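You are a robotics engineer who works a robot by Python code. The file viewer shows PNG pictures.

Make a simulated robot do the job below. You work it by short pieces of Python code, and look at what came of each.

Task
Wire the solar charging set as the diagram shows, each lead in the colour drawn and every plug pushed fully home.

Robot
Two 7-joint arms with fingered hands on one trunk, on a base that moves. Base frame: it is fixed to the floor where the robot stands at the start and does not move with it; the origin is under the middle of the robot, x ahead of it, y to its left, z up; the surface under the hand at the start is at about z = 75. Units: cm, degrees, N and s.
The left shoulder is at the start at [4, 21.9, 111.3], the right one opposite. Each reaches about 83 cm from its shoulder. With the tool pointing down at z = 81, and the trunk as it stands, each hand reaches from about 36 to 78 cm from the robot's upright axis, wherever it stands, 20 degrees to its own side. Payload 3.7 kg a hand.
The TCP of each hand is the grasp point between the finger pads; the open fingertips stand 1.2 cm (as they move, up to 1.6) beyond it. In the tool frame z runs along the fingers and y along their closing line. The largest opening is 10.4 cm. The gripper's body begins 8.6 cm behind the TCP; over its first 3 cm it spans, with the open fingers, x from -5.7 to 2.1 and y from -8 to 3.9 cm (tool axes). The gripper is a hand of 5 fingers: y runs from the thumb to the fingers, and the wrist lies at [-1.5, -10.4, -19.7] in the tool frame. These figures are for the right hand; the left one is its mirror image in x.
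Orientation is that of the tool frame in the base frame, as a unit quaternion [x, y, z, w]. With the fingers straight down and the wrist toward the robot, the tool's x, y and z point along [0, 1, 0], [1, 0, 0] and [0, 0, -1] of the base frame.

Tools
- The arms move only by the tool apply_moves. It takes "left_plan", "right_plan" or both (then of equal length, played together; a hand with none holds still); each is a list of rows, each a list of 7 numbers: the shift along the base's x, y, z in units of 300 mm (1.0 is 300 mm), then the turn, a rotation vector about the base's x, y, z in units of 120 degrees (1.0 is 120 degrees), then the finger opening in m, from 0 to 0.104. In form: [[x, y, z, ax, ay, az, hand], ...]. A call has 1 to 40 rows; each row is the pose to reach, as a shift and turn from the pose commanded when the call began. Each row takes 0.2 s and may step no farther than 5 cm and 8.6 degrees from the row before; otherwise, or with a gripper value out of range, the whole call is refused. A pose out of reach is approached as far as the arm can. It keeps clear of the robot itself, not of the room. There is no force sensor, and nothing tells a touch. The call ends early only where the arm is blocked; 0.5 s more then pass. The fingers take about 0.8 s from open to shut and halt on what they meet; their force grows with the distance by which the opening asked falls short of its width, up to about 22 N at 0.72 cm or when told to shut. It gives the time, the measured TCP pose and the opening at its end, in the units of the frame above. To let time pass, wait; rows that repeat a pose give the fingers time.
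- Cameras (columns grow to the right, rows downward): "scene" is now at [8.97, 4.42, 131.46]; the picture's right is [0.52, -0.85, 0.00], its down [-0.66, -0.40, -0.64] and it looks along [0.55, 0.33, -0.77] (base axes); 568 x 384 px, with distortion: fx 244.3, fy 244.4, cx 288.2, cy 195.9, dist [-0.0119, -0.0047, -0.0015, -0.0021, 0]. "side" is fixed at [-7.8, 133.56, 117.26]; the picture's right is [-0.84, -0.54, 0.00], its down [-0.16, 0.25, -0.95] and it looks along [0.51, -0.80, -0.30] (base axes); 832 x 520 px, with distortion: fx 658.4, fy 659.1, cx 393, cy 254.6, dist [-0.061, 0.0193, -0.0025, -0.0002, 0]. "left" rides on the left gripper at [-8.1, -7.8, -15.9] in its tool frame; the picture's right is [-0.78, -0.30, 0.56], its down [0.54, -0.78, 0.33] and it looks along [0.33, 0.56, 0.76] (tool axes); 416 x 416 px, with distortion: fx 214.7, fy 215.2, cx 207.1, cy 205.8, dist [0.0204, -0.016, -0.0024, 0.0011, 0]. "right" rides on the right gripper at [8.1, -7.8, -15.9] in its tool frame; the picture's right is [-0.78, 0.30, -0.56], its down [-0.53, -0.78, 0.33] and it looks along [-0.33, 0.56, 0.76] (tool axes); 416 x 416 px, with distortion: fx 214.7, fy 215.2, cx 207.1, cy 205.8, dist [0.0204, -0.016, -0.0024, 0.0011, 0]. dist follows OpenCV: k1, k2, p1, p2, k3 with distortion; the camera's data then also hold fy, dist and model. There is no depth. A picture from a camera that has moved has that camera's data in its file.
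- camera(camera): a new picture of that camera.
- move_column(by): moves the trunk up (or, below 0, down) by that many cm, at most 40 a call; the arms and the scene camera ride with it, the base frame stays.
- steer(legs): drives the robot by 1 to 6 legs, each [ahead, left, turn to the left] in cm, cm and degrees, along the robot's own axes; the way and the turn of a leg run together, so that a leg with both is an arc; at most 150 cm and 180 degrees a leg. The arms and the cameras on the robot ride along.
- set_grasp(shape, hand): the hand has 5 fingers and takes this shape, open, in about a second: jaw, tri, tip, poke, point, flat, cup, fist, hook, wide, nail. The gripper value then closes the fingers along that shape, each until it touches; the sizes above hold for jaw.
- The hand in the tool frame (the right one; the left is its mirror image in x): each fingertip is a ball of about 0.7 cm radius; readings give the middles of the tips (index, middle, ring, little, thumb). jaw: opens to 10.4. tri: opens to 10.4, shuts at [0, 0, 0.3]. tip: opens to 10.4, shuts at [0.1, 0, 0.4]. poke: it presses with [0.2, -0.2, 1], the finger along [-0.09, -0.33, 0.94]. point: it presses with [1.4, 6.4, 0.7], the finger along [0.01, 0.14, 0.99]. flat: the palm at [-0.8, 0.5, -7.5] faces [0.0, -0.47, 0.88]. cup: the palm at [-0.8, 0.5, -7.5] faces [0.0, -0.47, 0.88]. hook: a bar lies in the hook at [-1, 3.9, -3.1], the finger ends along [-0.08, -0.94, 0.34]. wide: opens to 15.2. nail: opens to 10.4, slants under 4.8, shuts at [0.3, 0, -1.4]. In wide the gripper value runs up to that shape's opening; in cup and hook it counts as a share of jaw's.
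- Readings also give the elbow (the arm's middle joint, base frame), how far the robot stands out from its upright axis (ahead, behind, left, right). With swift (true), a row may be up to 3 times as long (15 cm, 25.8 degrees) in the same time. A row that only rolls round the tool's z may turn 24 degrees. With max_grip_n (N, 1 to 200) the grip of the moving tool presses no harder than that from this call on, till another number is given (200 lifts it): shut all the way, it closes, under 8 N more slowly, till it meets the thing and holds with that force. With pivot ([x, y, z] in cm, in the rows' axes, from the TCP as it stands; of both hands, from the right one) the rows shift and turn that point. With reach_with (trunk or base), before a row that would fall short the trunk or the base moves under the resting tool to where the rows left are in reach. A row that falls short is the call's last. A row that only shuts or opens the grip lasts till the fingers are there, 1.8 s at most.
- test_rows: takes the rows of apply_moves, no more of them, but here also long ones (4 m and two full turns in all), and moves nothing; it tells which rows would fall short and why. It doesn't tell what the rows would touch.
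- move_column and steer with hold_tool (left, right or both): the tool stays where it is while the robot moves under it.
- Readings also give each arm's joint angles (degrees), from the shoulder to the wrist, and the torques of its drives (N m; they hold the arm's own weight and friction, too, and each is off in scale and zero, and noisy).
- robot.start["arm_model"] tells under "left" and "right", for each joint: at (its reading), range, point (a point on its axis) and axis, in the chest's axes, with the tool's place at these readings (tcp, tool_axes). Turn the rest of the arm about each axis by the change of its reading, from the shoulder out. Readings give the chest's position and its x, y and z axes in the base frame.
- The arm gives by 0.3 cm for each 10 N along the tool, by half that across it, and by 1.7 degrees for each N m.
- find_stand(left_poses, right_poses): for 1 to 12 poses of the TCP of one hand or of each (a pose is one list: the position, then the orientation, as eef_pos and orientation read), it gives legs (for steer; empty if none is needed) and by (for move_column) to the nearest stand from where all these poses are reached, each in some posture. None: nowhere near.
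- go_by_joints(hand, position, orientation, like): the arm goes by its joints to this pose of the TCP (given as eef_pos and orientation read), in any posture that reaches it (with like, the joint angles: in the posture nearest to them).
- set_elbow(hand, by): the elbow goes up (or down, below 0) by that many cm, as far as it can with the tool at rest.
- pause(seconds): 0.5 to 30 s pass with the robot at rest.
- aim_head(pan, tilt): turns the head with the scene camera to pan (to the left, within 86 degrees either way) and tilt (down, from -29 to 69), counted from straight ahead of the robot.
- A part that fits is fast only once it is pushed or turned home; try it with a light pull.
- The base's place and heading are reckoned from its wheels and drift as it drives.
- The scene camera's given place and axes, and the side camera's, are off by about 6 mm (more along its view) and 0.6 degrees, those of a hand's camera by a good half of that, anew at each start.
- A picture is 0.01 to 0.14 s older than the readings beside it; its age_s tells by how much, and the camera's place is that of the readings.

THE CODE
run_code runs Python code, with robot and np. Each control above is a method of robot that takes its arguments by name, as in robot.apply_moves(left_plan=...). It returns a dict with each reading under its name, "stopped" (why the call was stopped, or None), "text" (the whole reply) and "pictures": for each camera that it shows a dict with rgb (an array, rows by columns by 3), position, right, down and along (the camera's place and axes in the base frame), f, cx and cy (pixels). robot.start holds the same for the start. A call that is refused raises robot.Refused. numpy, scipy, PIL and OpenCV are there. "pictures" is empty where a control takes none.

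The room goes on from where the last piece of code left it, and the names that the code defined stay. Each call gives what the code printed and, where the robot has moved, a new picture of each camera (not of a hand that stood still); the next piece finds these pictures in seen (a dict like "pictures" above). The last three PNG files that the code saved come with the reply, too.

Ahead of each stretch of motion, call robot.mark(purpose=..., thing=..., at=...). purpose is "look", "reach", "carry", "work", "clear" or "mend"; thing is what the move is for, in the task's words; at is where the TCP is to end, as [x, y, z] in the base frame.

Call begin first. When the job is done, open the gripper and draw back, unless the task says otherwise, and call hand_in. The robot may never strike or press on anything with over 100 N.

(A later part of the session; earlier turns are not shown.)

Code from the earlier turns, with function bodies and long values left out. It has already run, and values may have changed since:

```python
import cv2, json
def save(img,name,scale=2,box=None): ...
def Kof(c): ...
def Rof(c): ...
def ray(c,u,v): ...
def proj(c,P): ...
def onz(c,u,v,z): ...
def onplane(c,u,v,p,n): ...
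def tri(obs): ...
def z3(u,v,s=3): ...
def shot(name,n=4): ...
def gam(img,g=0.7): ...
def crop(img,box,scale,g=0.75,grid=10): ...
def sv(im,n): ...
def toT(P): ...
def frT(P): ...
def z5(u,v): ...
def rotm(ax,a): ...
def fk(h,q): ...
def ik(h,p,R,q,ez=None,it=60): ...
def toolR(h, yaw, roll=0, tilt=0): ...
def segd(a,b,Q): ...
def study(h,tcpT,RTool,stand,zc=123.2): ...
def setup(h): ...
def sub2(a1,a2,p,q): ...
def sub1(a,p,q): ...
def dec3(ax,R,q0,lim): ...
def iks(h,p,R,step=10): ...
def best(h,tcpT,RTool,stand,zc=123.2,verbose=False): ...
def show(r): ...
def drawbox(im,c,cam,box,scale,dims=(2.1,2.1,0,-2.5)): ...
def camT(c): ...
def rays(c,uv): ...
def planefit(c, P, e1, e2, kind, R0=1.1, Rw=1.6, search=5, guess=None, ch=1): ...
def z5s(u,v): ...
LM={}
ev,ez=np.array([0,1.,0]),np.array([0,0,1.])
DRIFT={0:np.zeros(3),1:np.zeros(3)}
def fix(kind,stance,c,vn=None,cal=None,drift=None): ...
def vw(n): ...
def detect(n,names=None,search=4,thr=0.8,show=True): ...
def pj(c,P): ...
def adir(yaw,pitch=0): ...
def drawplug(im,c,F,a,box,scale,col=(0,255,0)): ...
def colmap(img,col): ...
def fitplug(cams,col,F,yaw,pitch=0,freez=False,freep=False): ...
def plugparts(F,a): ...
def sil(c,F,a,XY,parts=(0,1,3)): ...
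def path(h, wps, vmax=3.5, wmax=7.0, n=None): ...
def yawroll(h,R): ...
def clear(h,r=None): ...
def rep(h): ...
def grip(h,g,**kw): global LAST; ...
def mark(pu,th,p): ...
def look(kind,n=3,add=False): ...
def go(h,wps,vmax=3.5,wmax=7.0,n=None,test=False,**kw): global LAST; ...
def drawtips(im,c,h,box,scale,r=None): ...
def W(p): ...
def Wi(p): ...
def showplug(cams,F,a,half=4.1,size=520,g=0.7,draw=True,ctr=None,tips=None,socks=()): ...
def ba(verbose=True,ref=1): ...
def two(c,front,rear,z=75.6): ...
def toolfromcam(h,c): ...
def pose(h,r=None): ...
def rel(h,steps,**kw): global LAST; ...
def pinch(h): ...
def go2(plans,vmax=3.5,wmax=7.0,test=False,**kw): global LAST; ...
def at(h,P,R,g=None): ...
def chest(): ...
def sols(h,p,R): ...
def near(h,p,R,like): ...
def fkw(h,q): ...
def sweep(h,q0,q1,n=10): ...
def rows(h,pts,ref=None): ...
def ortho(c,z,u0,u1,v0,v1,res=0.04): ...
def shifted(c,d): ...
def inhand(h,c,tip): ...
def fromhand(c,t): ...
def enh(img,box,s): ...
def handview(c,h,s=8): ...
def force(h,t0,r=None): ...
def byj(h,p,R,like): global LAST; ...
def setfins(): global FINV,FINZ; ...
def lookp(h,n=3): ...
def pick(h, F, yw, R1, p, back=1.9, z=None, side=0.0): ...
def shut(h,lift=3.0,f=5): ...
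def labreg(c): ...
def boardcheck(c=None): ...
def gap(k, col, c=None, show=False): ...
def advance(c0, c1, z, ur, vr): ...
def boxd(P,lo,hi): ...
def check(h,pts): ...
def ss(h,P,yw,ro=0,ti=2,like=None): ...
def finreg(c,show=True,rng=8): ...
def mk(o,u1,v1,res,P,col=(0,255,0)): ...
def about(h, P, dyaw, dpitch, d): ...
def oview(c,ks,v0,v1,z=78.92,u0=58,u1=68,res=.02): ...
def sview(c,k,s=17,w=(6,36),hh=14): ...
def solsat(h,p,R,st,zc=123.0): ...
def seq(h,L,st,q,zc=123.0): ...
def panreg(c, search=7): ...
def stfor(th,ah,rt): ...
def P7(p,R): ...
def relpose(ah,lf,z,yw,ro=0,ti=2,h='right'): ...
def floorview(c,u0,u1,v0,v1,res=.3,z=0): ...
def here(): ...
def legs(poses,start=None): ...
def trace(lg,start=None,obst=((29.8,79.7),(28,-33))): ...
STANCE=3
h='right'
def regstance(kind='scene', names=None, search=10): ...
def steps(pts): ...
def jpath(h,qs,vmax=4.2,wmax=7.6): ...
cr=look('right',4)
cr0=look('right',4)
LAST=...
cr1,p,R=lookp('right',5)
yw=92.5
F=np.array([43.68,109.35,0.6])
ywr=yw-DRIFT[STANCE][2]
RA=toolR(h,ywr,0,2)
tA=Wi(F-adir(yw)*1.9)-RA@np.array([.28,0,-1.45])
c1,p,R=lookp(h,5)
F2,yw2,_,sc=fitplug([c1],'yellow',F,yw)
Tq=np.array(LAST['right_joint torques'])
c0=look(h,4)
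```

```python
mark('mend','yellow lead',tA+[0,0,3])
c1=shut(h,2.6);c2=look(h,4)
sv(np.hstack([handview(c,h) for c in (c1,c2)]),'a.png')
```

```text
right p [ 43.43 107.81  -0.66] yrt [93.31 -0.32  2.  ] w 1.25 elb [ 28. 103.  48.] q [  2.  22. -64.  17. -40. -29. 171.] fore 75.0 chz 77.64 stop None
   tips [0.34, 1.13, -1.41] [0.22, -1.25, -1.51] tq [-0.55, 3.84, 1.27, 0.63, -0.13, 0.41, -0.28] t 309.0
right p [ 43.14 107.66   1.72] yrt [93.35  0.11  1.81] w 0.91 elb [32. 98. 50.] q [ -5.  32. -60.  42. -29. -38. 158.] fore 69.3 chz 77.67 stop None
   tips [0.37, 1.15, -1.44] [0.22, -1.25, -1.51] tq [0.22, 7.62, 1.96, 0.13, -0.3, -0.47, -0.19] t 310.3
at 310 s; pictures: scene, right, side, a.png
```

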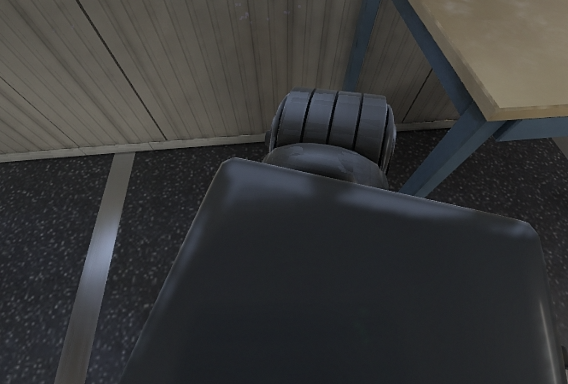

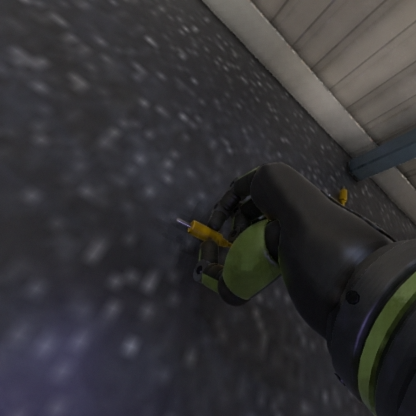

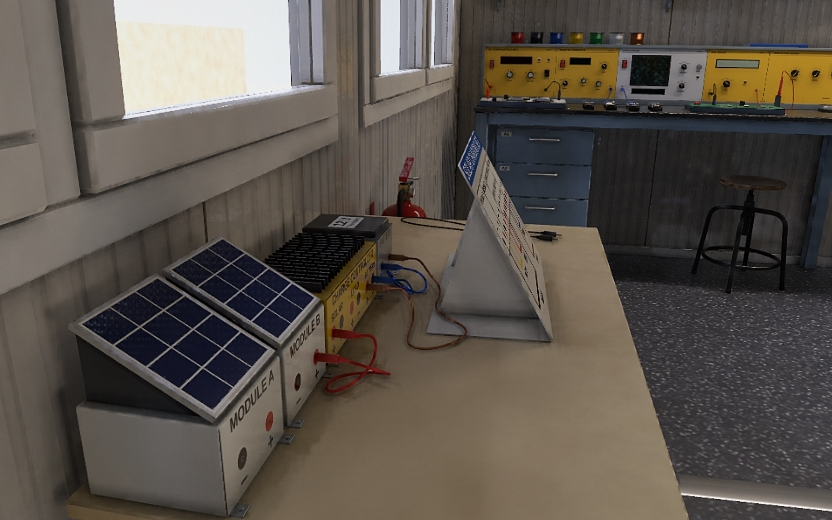

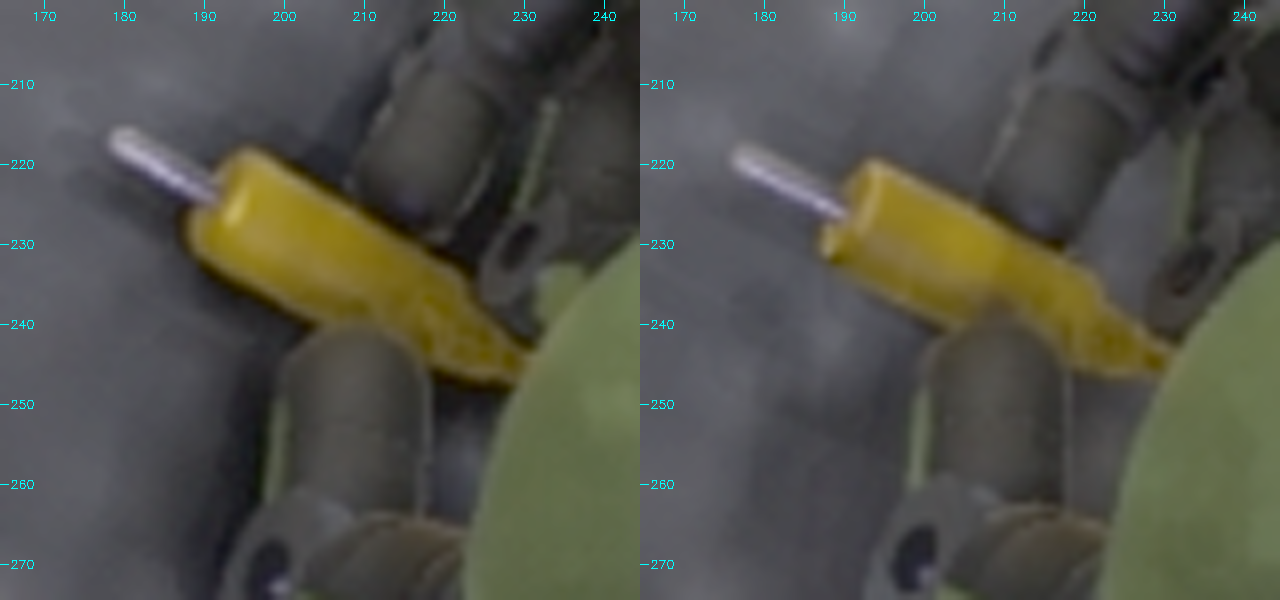

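```python
mark('mend','yellow lead',tA+[0,0,49])
rel(h,[(0,0.2,0.7)],max_grip_n=8)
LAST=robot.move_column(by=23);rep(h);c3=look(h,2)
LAST=robot.move_column(by=22.5);rep(h);print(LAST['trunk travel left (down, up)'])
c4=look(h,1)
sv(np.hstack([handview(c,h) for c in (c3,c4)]),'a.png')
sv(cv2.resize(gam(c4['rgb'],.6),None,fx=2,fy=2,interpolation=cv2.INTER_CUBIC),'b.png')
```

```text
right p [ 43.11 107.96   2.52] yrt [93.35  0.12  1.99] w 0.81 elb [32. 98. 50.] q [ -6.  34. -60.  46. -28. -40. 156.] fore 68.8 chz 77.67 stop None
   tips [0.29, 0.93, -1.39] [0.14, -1.14, -1.45] tq [-0.35, 8.26, 2.71, 0.3, -0.24, -0.59, -0.23] t 311.0
right p [ 43.02 107.88  25.35] yrt [93.3   0.11  1.91] w 0.8 elb [33. 98. 73.] q [ -6.  35. -60.  47. -27. -41. 156.] fore 63.9 chz 100.44 stop None
right p [ 43.07 107.86  47.85] yrt [93.52  0.01  1.84] w 0.79 elb [33. 98. 96.] q [ -6.  35. -60.  47. -27. -41. 156.] fore 65.1 chz 122.95 stop None
[-46.9, 0.2]
at 318 s; pictures: scene, right, left, side, a.png, b.png
```

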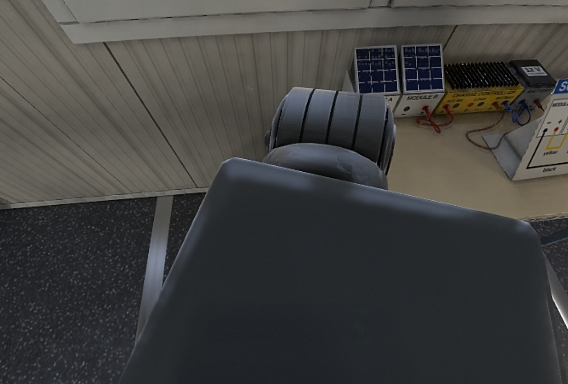

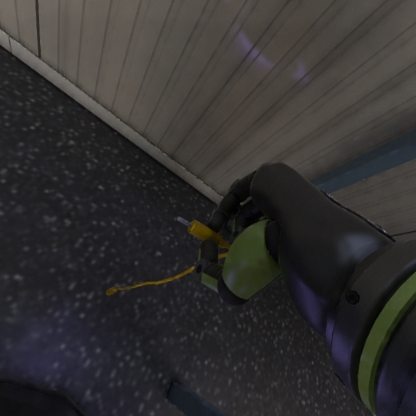

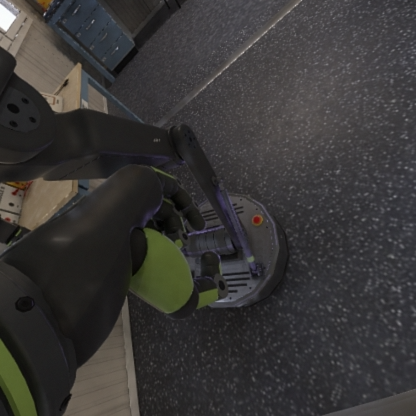

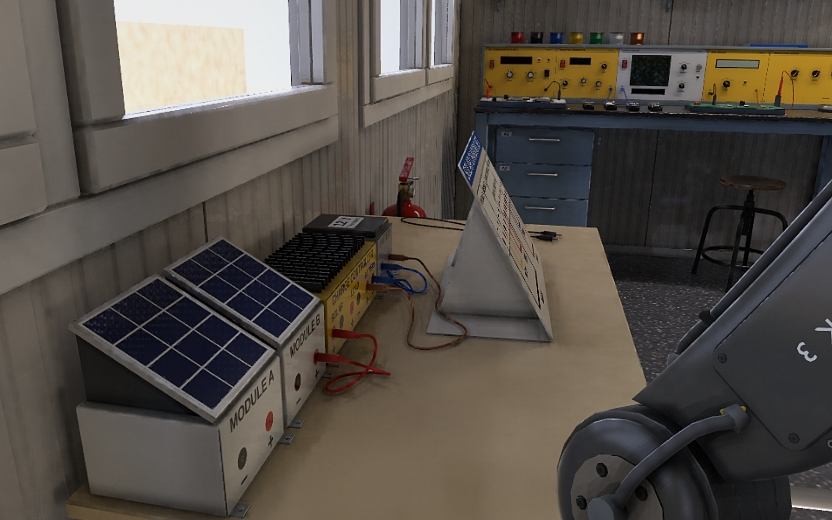

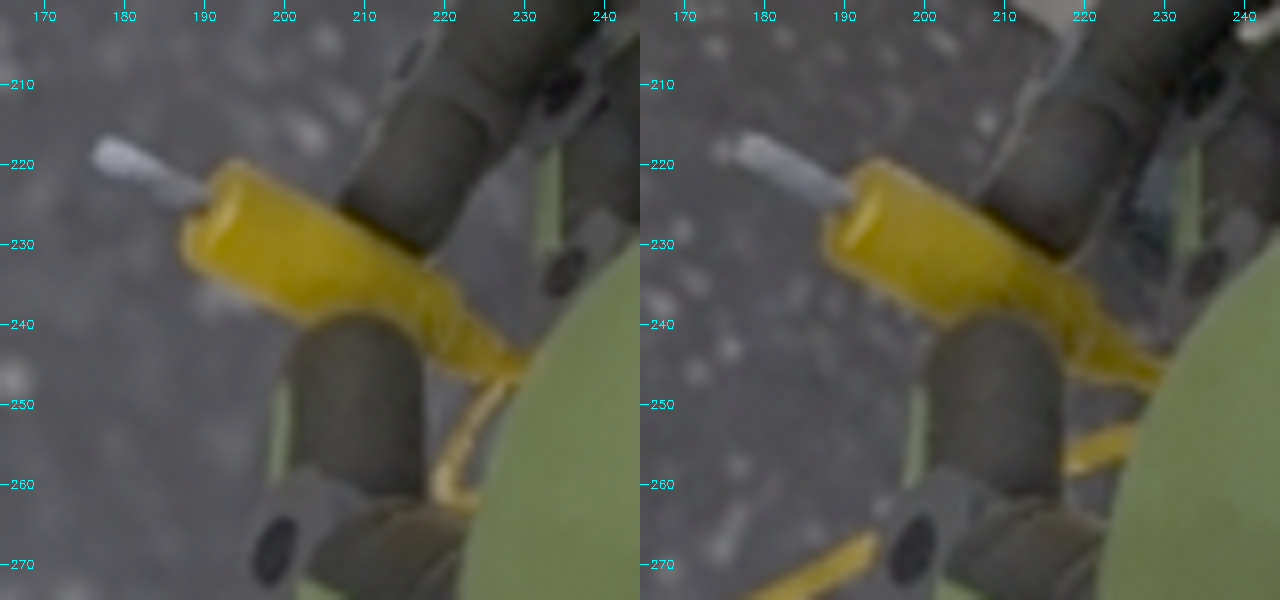

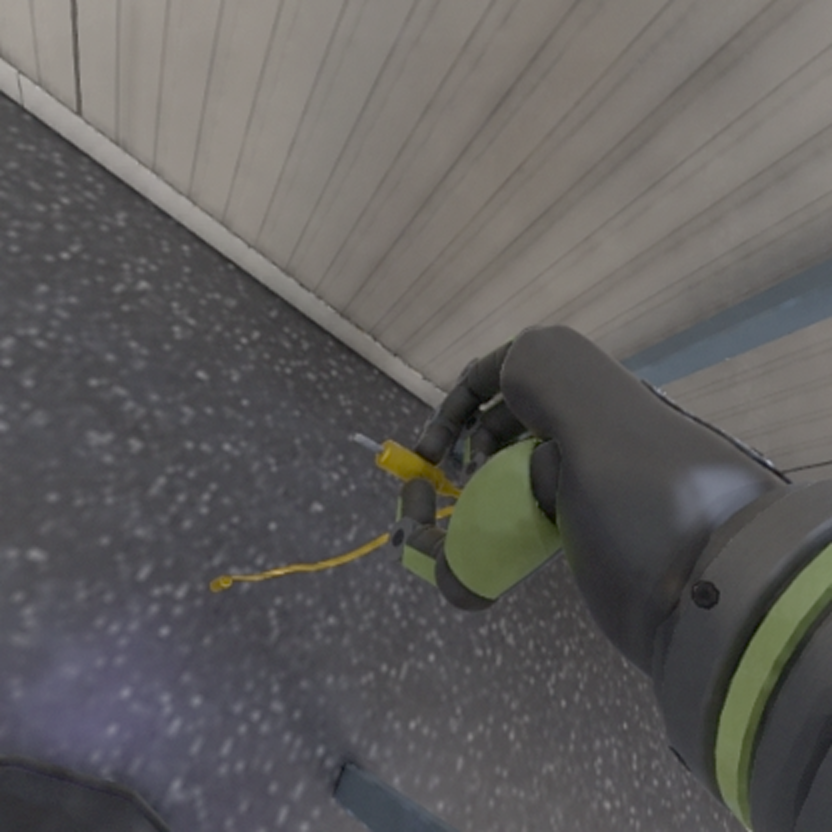

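```python
stY=(23,45.5,18)
q=seq(h,[((53,64,121),308,48),((49,69,116),310,44),((52,66,109),322,36),((57,63,96),345,22),((62,60.6,77.7),360,10),((64.6,60.6,77.7),360,10)],stY,np.array([124,-10,-87,83,-65,86,84]))
seq('left',[((45,73,85),138,0),((45,73,74.2),138,0),((62,69,77.7),0,-10),((64.5,69,77.7),0,-10)],stY,np.array(LAST['left_joint angles']))
q0=np.array(LAST['right_joint angles'])
wC=relpose(34,8,121,-70,48);s=near(h,wC[0],wC[1],np.array([124,-5,-87,88,-65,90,84]));qC=s[0];print(wC[0],qC.round(0))
sweep(h,q0,qC,12)
```

```text
[ 53  64 121] 308 48 q [127.   2. -87. 101. -64.  87.  81.] elb [ 57.  34. 142.] fore 41.0 marg 25 wr [ 46.  61. 142.] cam [ 52.  54. 138.]
[ 49  69 116] 310 44 q [123. -10. -90.  94. -65.  83.  82.] elb [ 56.  41. 140.] fore 39.3 marg 13 wr [ 43.  67. 137.] cam [ 50.  60. 133.]
[ 52  66 109] 322 36 q [115.  -4. -97.  99. -66.  80.  66.] elb [ 60.  38. 136.] fore 35.4 marg 19 wr [ 48.  65. 131.] cam [ 56.  59. 127.]
[57 63 96] 345 22 q [ 102.   -4. -112.   90.  -71.   82.   32.] elb [ 62.  39. 129.] fore 28.6 marg 19 wr [ 55.  66. 118.] cam [ 65.  62. 114.]
[62. 61. 78.] 360 10 q [  74.  -11. -119.   60.  -92.   87.    4.] elb [ 59.  42. 114.] fore 16.4 marg 12 wr [60. 67. 99.] cam [70. 65. 95.]
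[65. 61. 78.] 360 10 q [  73.  -11. -117.   54.  -93.   88.   -2.] elb [ 59.  42. 113.] fore 15.9 marg 12 wr [62. 67. 99.] cam [72. 65. 95.]
[45 73 85] 138 0 q [  75.   50. -107.  106.  -69.   72.   77.] elb [ 33.  96. 117.] fore 45.4 marg 38 wr [ 54.  79. 105.] cam [ 45.  84. 101.]
[45. 73. 74.] 138 0 q [  62.   43. -107.   90.  -73.   66.   68.] elb [ 34.  93. 111.] fore 45.6 marg 40 wr [54. 79. 94.] cam [45. 84. 90.]
[62. 69. 78.] 0 -10 q [  71.   17. -111.   87. -123.   87.  -25.] elb [ 45.  84. 112.] fore 29.4 marg 28 wr [60. 62. 99.] cam [70. 64. 95.]
[64. 69. 78.] 0 -10 q [  71.   15. -109.   81. -123.   86.  -30.] elb [ 46.  82. 112.] fore 30.2 marg 29 wr [62. 62. 99.] cam [72. 64. 95.]
[ -0.14 142.95 121.  ] [123.   3. -83. 102. -67.  90.  83.]
0.0 tcp [ 43. 108.  48.] yrt [93.  0.  2.] cam [ 35. 115.  64.] wrist [ 33. 105.  68.] elb [33. 97. 96.] fore 64.7
0.1 tcp [ 37. 126.  50.] yrt [107.   7.  16.] cam [ 31. 127.  68.] wrist [ 32. 116.  69.] elb [ 33. 103.  95.] fore 69.7
0.2 tcp [ 30. 141.  56.] yrt [125.   6.  31.] cam [ 26. 137.  75.] wrist [ 30. 127.  74.] elb [ 34. 108.  96.] fore 74.9
0.2 tcp [ 23. 153.  67.] yrt [151.  -5.  41.] cam [ 22. 143.  83.] wrist [ 29. 136.  80.] elb [ 34. 113.  97.] fore 80.2
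0.3 tcp [ 15. 161.  78.] yrt [-176.  -24.   41.] cam [ 18. 147.  92.] wrist [ 27. 144.  88.] elb [ 35. 118. 100.] fore 85.3
0.4 tcp [  8. 163.  90.] yrt [-148.  -39.   31.] cam [ 14. 148. 100.] wrist [ 24. 149.  97.] elb [ 35. 123. 103.] fore 90.0
0.5 tcp [  2. 162. 100.] yrt [-126.  -44.   14.] cam [ 11. 147. 107.] wrist [ 21. 152. 106.] elb [ 35. 127. 108.] fore 94.1
0.6 tcp [ -3. 159. 107.] yrt [-108.  -42.   -4.] cam [ 10. 146. 113.] wrist [ 17. 153. 115.] elb [ 34. 130. 113.] fore 97.7
0.7 tcp [ -6. 154. 112.] yrt [-88. -31. -21.] cam [  9. 144. 118.] wrist [ 13. 152. 123.] elb [ 33. 132. 118.] fore 100.6
0.8 tcp [ -7. 150. 115.] yrt [-63. -11. -31.] cam [  9. 142. 123.] wrist [  9. 150. 130.] elb [ 32. 133. 124.] fore 102.9
0.8 tcp [ -6. 147. 116.] yrt [-35.  14. -30.] cam [  9. 141. 127.] wrist [  5. 145. 136.] elb [ 31. 133. 130.] fore 104.6
0.9 tcp [ -3. 144. 118.] yrt [-14.  35. -18.] cam [  9. 139. 132.] wrist [  1. 141. 140.] elb [ 29. 132. 135.] fore 105.6
1.0 tcp [ -0. 143. 121.] yrt [-1. 48.  1.] cam [  7. 136. 138.] wrist [ -2. 135. 142.] elb [ 26. 129. 141.] fore 106.0
at 318 s; pictures: none, as the robot has not moved
```

```python
WP=[((38,124,52),108,4,10),((29,141,61),135,0,20),((19,154,76),180,-15,22),((9,157,93),230,-24,10),((2,153,107),280,-14,-8),((-1,147,116),325,18,-10)]
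wps=[(P,toolR(h,yw_,ro,ti)) for P,yw_,ro,ti in WP]+[wC]
pts=path(h,wps,3.6,8.0);print(len(pts),steps(pts))
rw=rows(h,pts);print(robot.test_rows(right_plan=rw[:40])['text'])
```

```text
43 (np.float64(3.544398711268783), np.float64(7.8764415805973185))
every row is in reach
right fingertips at the last pose, as now bent (base frame): [[-53.0, 132.7, 119.5], [-53.6, 130.9, 124.0], [-55.1, 130.4, 124.6], [-56.2, 130.1, 125.3], [-53.2, 134.4, 120.9]]
at 321 s; pictures: scene, side
```

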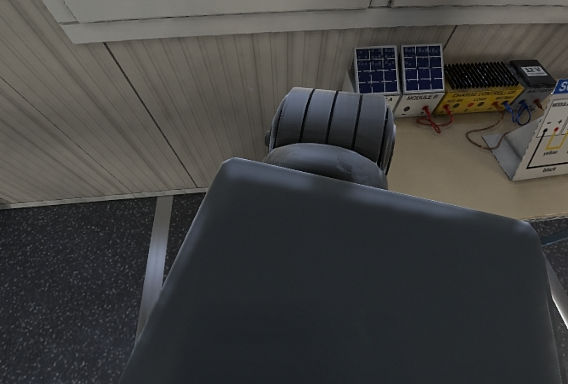

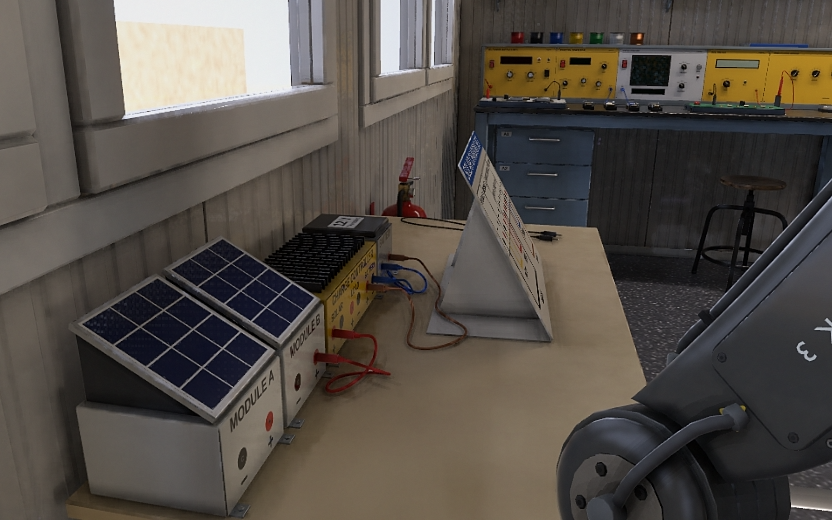

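```python
mark('mend','yellow lead',wC[0])
go(h,wps[:4],3.2,7.2);c3=look(h,1)
go(h,wps[4:],3.2,7.2);c4=look(h,1)
robot.aim_head(pan=0,tilt=50)
cc=look('scene',1)
sv(np.hstack([handview(c,h) for c in (c3,c4)]),'a.png')
sv(cv2.resize(gam(cc['rgb'],.6),None,fx=2,fy=2,interpolation=cv2.INTER_CUBIC),'b.png')
```

```text
right p [  9.06 156.93  93.07] yrt [-126.1   -24.27    9.15] w 0.74 elb [ 39. 127. 121.] q [  86.   27. -117.   83.   -5.   19.   94.] fore 96.0 chz 123.03 stop None
right p [ -0.28 143.09 121.15] yrt [-1.41 47.93  1.46] w 0.74 elb [ 23. 122. 150.] q [ 147.    2. -106.  104.  -45.   69.   69.] fore 103.9 chz 123.19 stop None
at 336 s; pictures: scene, right, side, a.png, b.png
```

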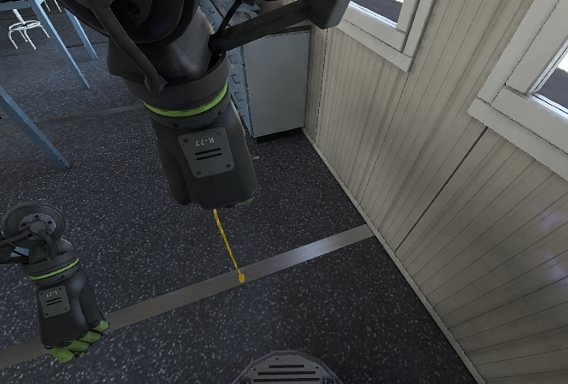

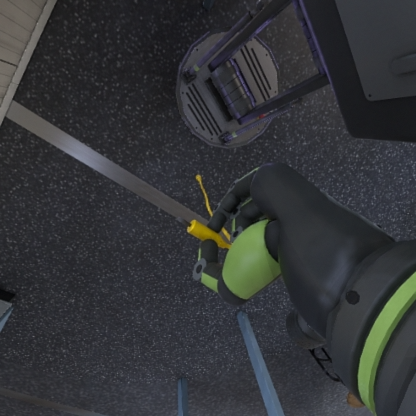

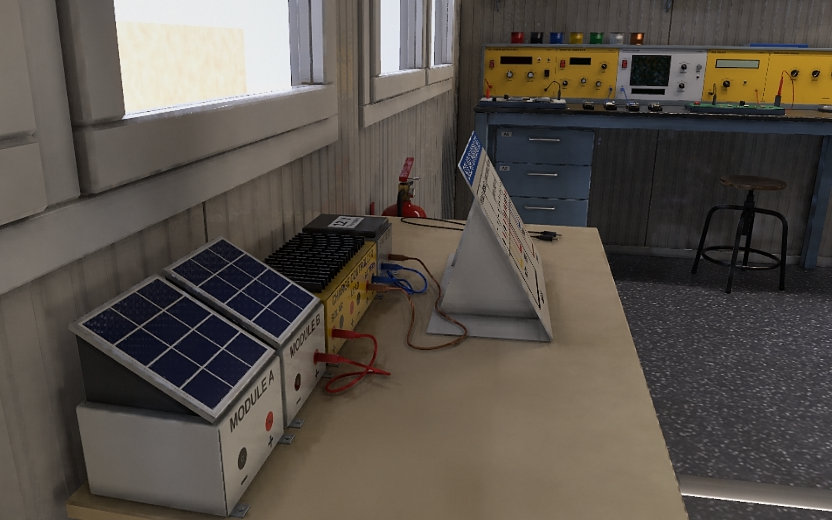

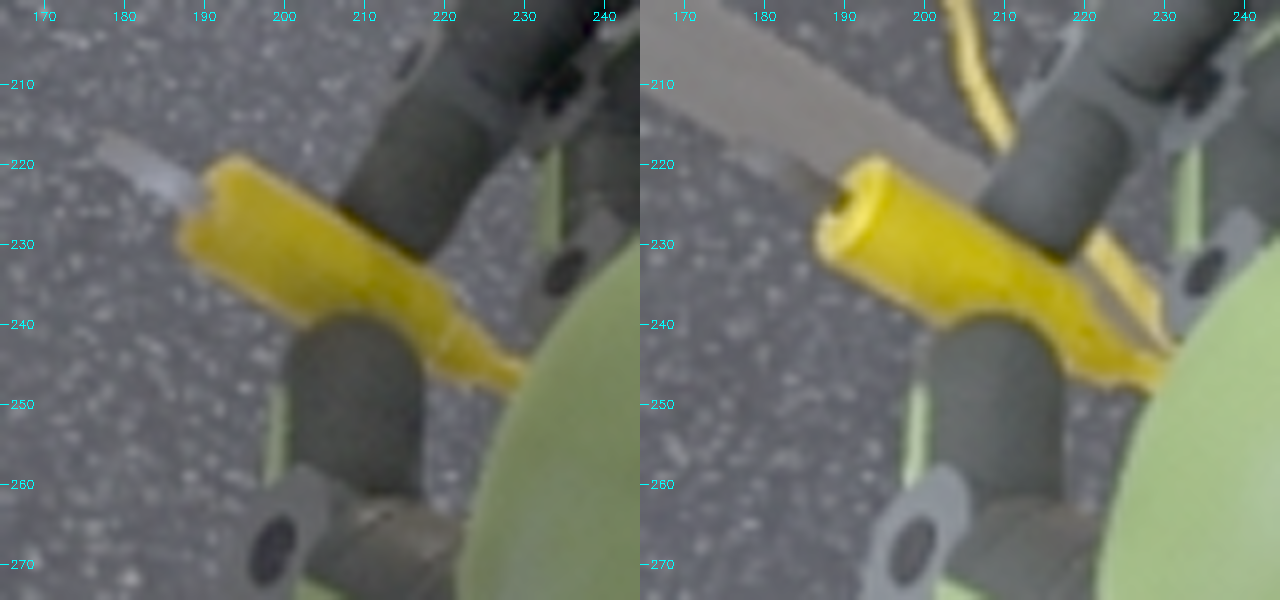

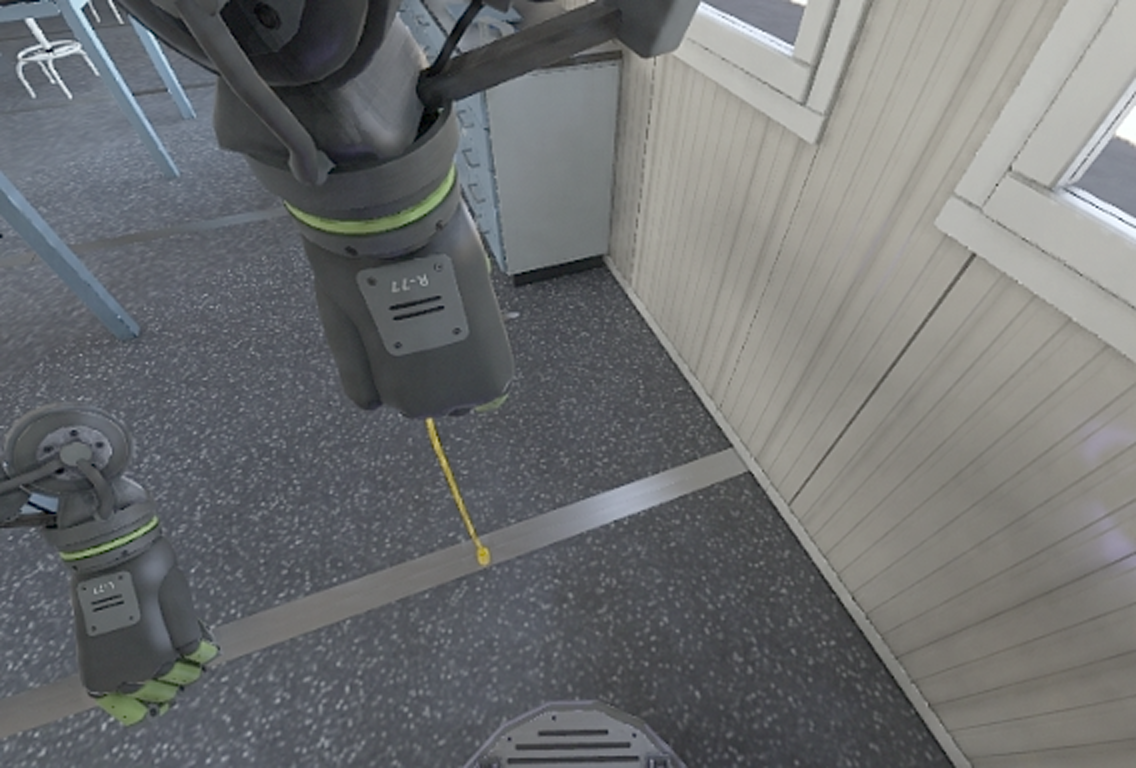

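```python
Hh,e=tri([(cc,241.5,277),(c4,198.5,178)]);print(Hh,e,Hh-W(pose(h)[0]))
def trace(lg,start=None,obst=((29.8,79.7),(28,-33))):
    a=here() if start is None else np.array(start,float);best=[]
    for L in lg:
        m=99
        for i in range(50):
            th=np.radians(a[2]+L[2]/100);a=a+[*(rotm(ez,th)[:2,:2]@np.array(L[:2])/50),L[2]/50]
            for o in obst: m=min(m,np.linalg.norm(np.array(o)-W([a[0],a[1],0])[:2])-27.9-2.6)
        best.append(round(float(m),1))
    print('end',a.round(1),'clearance of the legs',best);return min(best)
def odo(st): o=Wi([st[0],st[1],0]);return (o[0],o[1],st[2]-DRIFT[STANCE][2])
lg=legs([odo((-11,66,45)),odo((0,46,20)),odo((23,45,18))]);print(lg);m=trace(lg)
if Hh[2]>82 and m>3:
    mark('mend','yellow lead',[53,63,121])
    LAST=robot.steer(legs=lg);print(LAST['stopped'],here(),LAST['t'])
    DRIFT[4]=DRIFT[STANCE].copy();STANCE=4
    robot.aim_head(pan=-12,tilt=55)
    cc=look('scene',2);im=crop(cc['rgb'],(100,100,480,384),3,.6)
    for k in LM:
        x=(pj(cc,LM[k][None])[0]-[100,100]+.5)*3;cv2.circle(im,tuple(x.astype(int)),3,(0,255,0),1)
    sv(im,'a.png')
```

```text
[ -2.42 143.65  85.34] [0.16 0.16] [ -3.51   0.22 -35.83]
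[[-40.23, -16.97, -24.12], [-1.48, -22.96, -25.0], [21.42, -8.43, -2.0]]
end [23.5 45.1 19.1] clearance of the legs [5.0, 10.7, 4.9]
None [23.27 45.69 18.8 ] 342.0
at 343 s; pictures: scene, right, left, side, a.png
```

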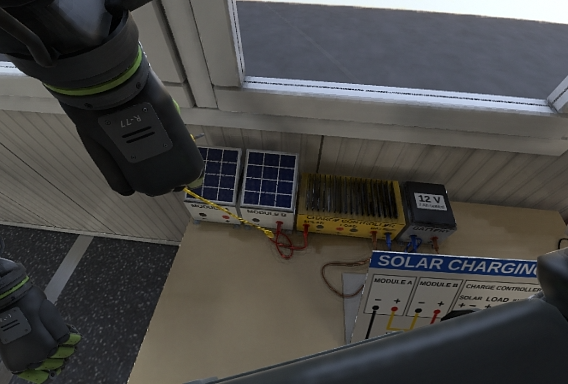

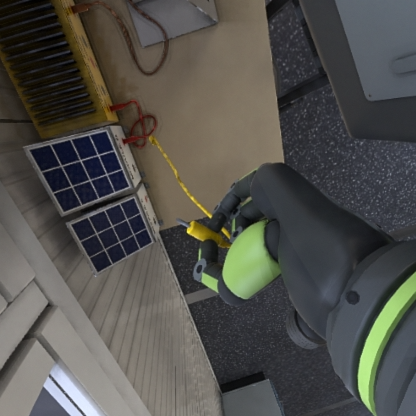

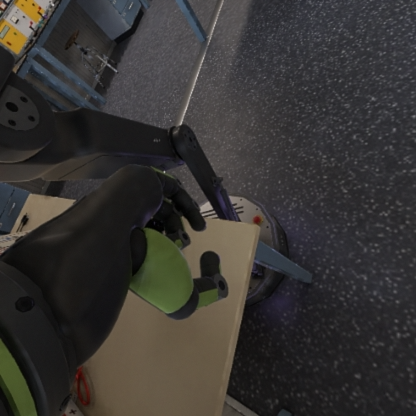

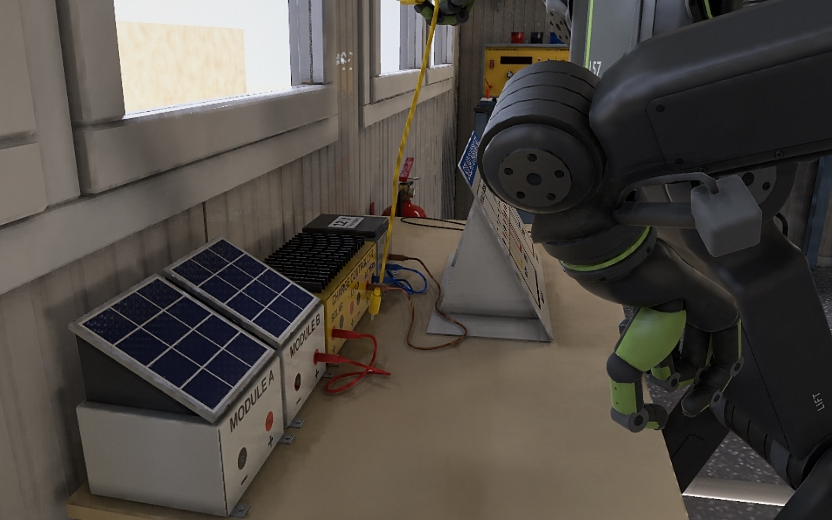

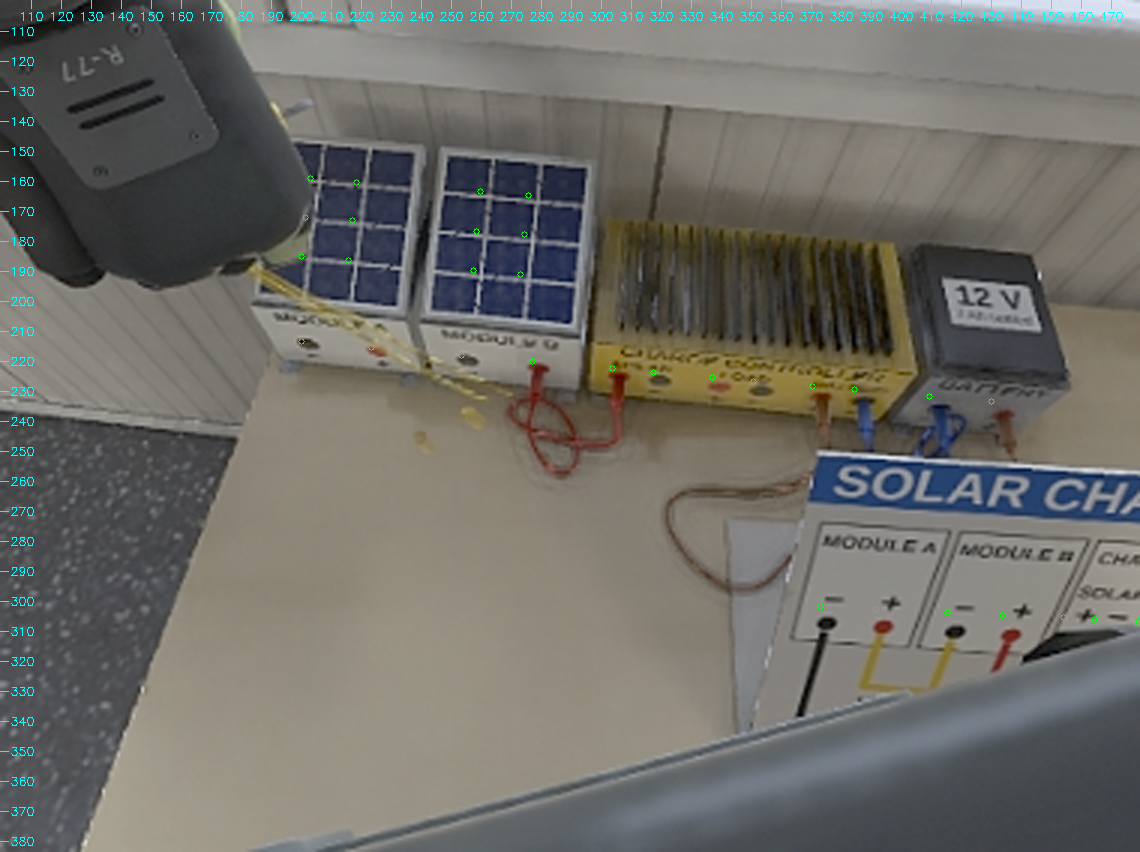

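```python
cc=regstance(search=6)
def ypos(c,box):
    x0,y0,x1,y1=box;im=c['rgb'][y0:y1,x0:x1].astype(float);m=(im[...,0]-im[...,2]>70)&(im[...,1]-im[...,2]>55);ys,xs=np.nonzero(m)
    if len(ys)==0: return None
    k=ys>ys.max()-12;return (round(xs[k].mean()+x0,1),int(ys.max()+y0))
for i in range(10):
    r=robot.camera(camera='side');print(ypos(r['pictures']['side'],(380,200,520,345)),end=' ')
LAST=robot.pause(seconds=4);print(LAST['t'])
for i in range(10):
    r=robot.camera(camera='side');print(ypos(r['pictures']['side'],(380,200,520,345)),end=' ')
```

```text
15 inliers 15 [ 0.29 -0.16 -0.1 ] 0.07
16 inliers 16 [ 0.29 -0.16 -0.1 ] 0.07
(np.float64(437.9), 344) (np.float64(436.8), 344) (np.float64(436.5), 344) (np.float64(435.8), 344) (np.float64(435.2), 344) (np.float64(434.5), 344) (np.float64(434.0), 344) (np.float64(433.6), 344) (np.float64(432.8), 344) (np.float64(432.5), 344) 352.6
(np.float64(425.2), 344) (np.float64(425.3), 344) (np.float64(425.3), 344) (np.float64(425.2), 344) (np.float64(425.3), 344) (np.float64(425.3), 344) (np.float64(425.2), 344) (np.float64(425.3), 344) (np.float64(425.3), 344) (np.float64(425.3), 344)
at 353 s; pictures: scene, side
```

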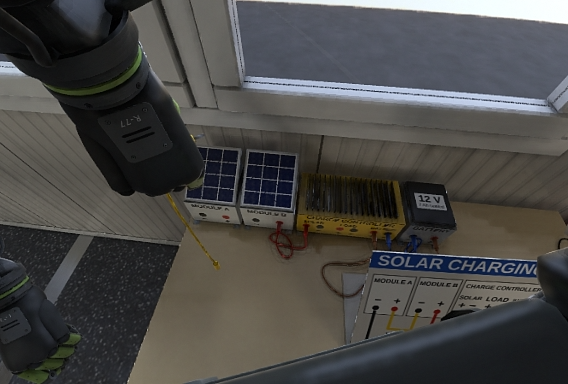

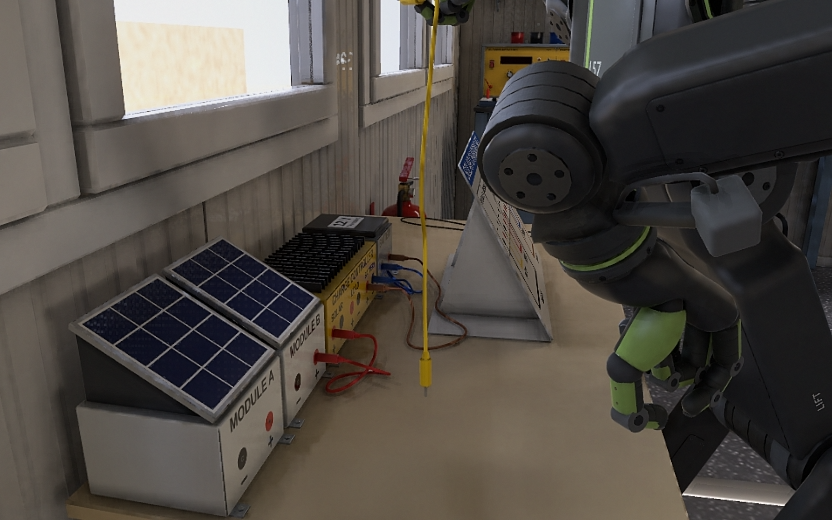

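```python
cs=look('side',2);cc=look('scene',2);p,R=pose(h)
Hh,e=tri([(cs,425.7,372),(cc,216.5,264.5)]);print(Hh,e,p,Hh-W(p));print(onplane(cs,425.3,396,Hh,ev))
Ri=toolR(h,0,10,2);S=Wi(LM['B-'])
WP=[((50.5,67.5,118),308,45),((50,68,114.5),310,43),((52.5,65,110),318,38),((56,63,101),335,28),((60,61.5,89),355,14)]
wps=[(P,toolR(h,yw_,ro,2)) for P,yw_,ro in WP]+[at(h,S+[-5.2,0,3],Ri),at(h,S+[-5.0,0,0.27],Ri)]
check(h,path(h,wps,2.3,7));go(h,wps,2.3,7,test=True)
```

```text
[50.64 66.11 84.98] [0.09 0.09] [ 52.85  63.74 121.01] [ -2.55   2.54 -36.03]
[50.54 66.11 82.12]
23 {'modules': (3.1, 'kn1', 22), 'mod2': (3.2, 'cam', 22), 'B+': (1.2, 'pip', 22)}
NOT MOVED 23 every row is in reach
right fingertips at the last pose, as now bent (base frame): [[35.5, 78.2, 78.9], [33.9, 78.2, 83.5], [32.4, 77.6, 84.1], [31.3, 77.2, 84.6], [34.6, 80.2, 79.4]]
at 353 s; pictures: scene, side
```

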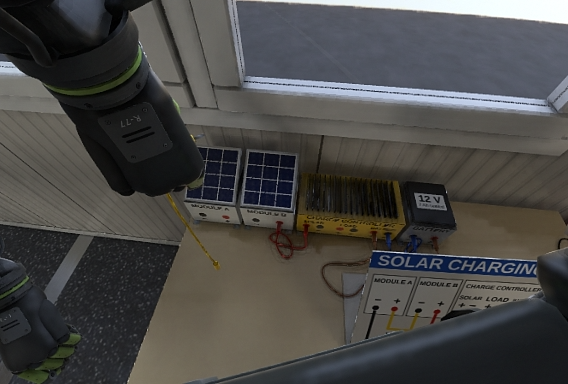

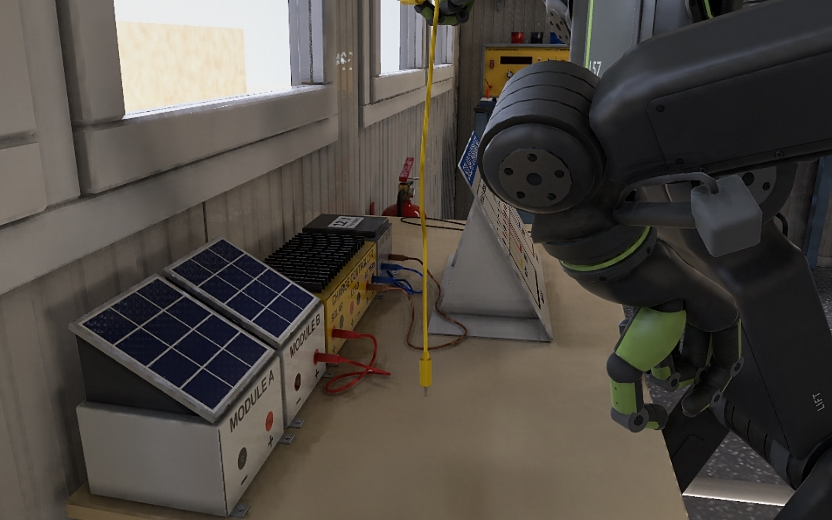

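```python
WP=[((47,69.5,118),308,45),((46,70.3,114),310,43),((50,67,110.5),318,38),((55,63.5,102),335,28),((60,61.5,89),355,14)]
wps=[(P,toolR(h,yw_,ro,2)) for P,yw_,ro in WP]+[at(h,S+[-5.2,0,3],Ri),at(h,S+[-5.0,0,0.27],Ri)]
mark('carry','yellow lead plug to Module B -',wps[-1][0])
go(h,wps,2.0,7)
cr,p,R=lookp('right',5);cs=look('side',8)
sv(oview(cr,('S+','B-','B+','A+'),49,71),'a.png')
sv(np.hstack([sview(cs,'B-',11,(8,54),22),enh(cr['rgb'],(168,205,238,254),10)[:484]]),'b.png')
```

```text
right p [61.43 60.8  77.74] yrt [-0.47 10.07  2.11] w 0.71 elb [ 59.  40. 108.] q [  62.   -5.  -98.   64. -114.  100.    4.] fore 11.2 chz 123.13 stop None
at 360 s; pictures: scene, right, side, a.png, b.png
```

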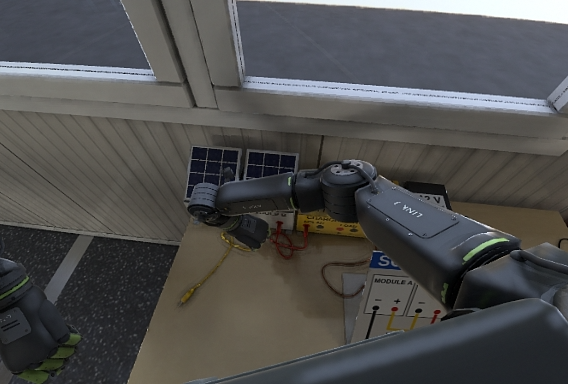

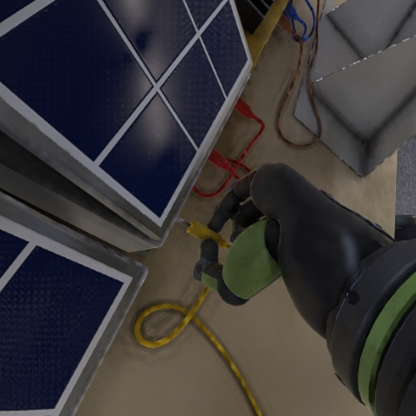

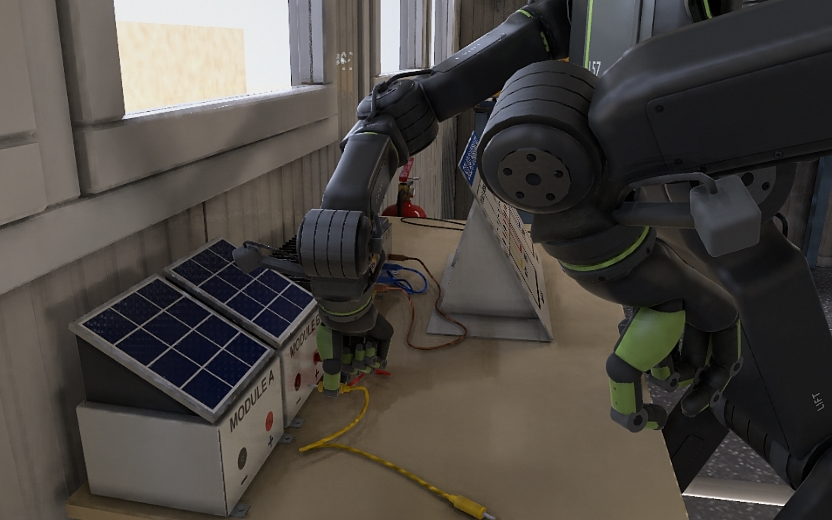

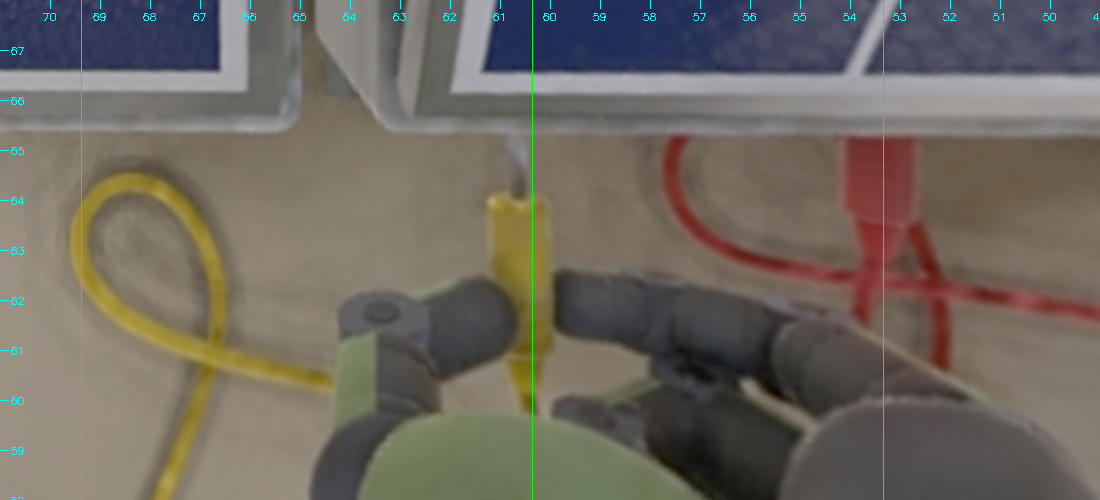

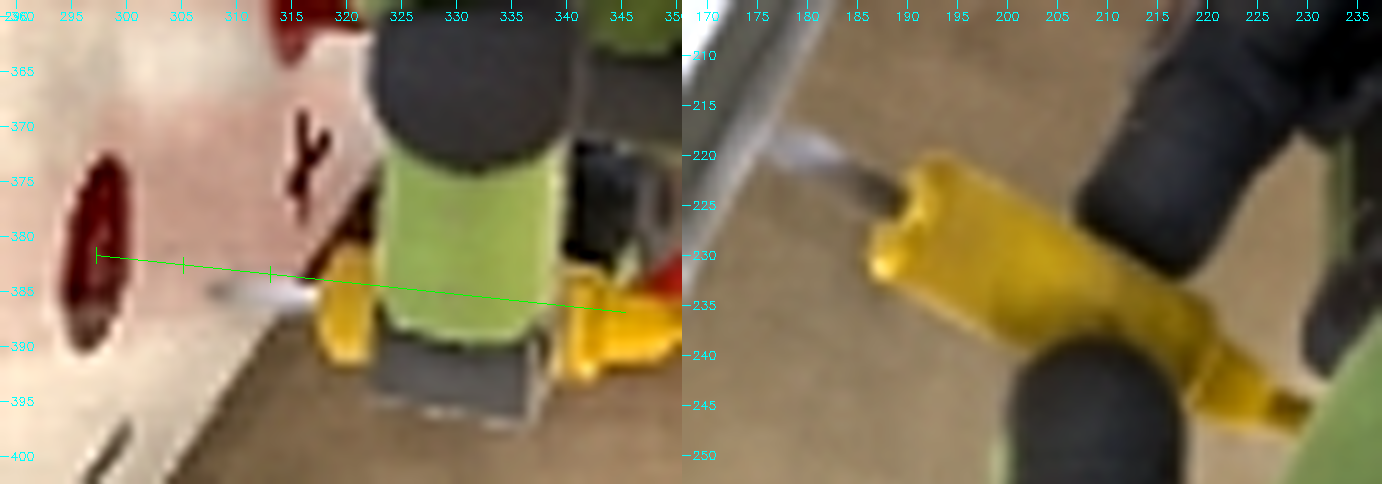

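```python
d=panreg(cr);c=shifted(cr,d)
T_,e=tri([(c,175.3,217.8),(cs,307.5,384.9)]);F_,e2=tri([(c,189.6,226.2),(cs,318.5,386)]);B_,e3=tri([(c,227,244.8),(cs,349,388.3)]);print(T_,F_,B_,e,e2,e3,T_-LM['B-'])
sv(oview(c,('S+','B-','B+','A+'),44,71),'a.png')
```

```text
panel 1 [ 0.31 -0.02  0.08] 0.02
[65.64 60.58 78.75] [64.23 60.6  78.79] [60.42 60.43 78.91] [0.04 0.04] [0.02 0.02] [0.09 0.09] [-1.32  0.23 -0.16]
at 360 s; pictures: a.png
```

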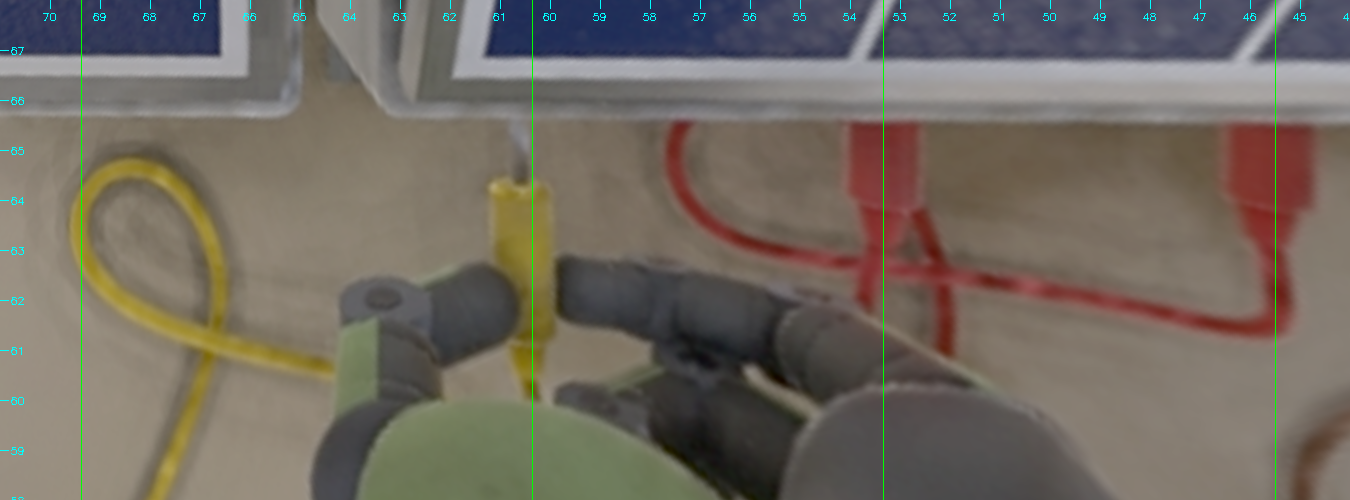

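```python
w=about(h,Wi(T_),-1.0,1.2,[0.75,-0.22,0.16])
mark('work','yellow plug into Module B -',w[0]+[2,0,0])
go(h,[w],n=3);T0=np.array(LAST['right_joint torques'])
c1=look(h,5);s1=look('side',8);c1=shifted(c1,panreg(c1))
sv(oview(c1,('S+','B-','B+','A+'),44,71),'a.png')
sv(np.hstack([sview(s1,'B-',11,(8,54),22),enh(c1['rgb'],(168,205,238,254),10)[:484]]),'b.png')
print(onz(c1,189.6,226.2,78.93),LM['B-'])
```

```text
right p [62.11 60.74 77.87] yrt [-1.39 10.07  2.97] w 0.71 elb [ 59.  40. 108.] q [  62.   -5.  -98.   63. -114.  100.    4.] fore 11.4 chz 123.13 stop None
panel 1 [ 0.36 -0.06  0.13] 0.03
[64.94 60.42 78.93] [66.96 60.36 78.92]
at 361 s; pictures: scene, right, side, a.png, b.png
```

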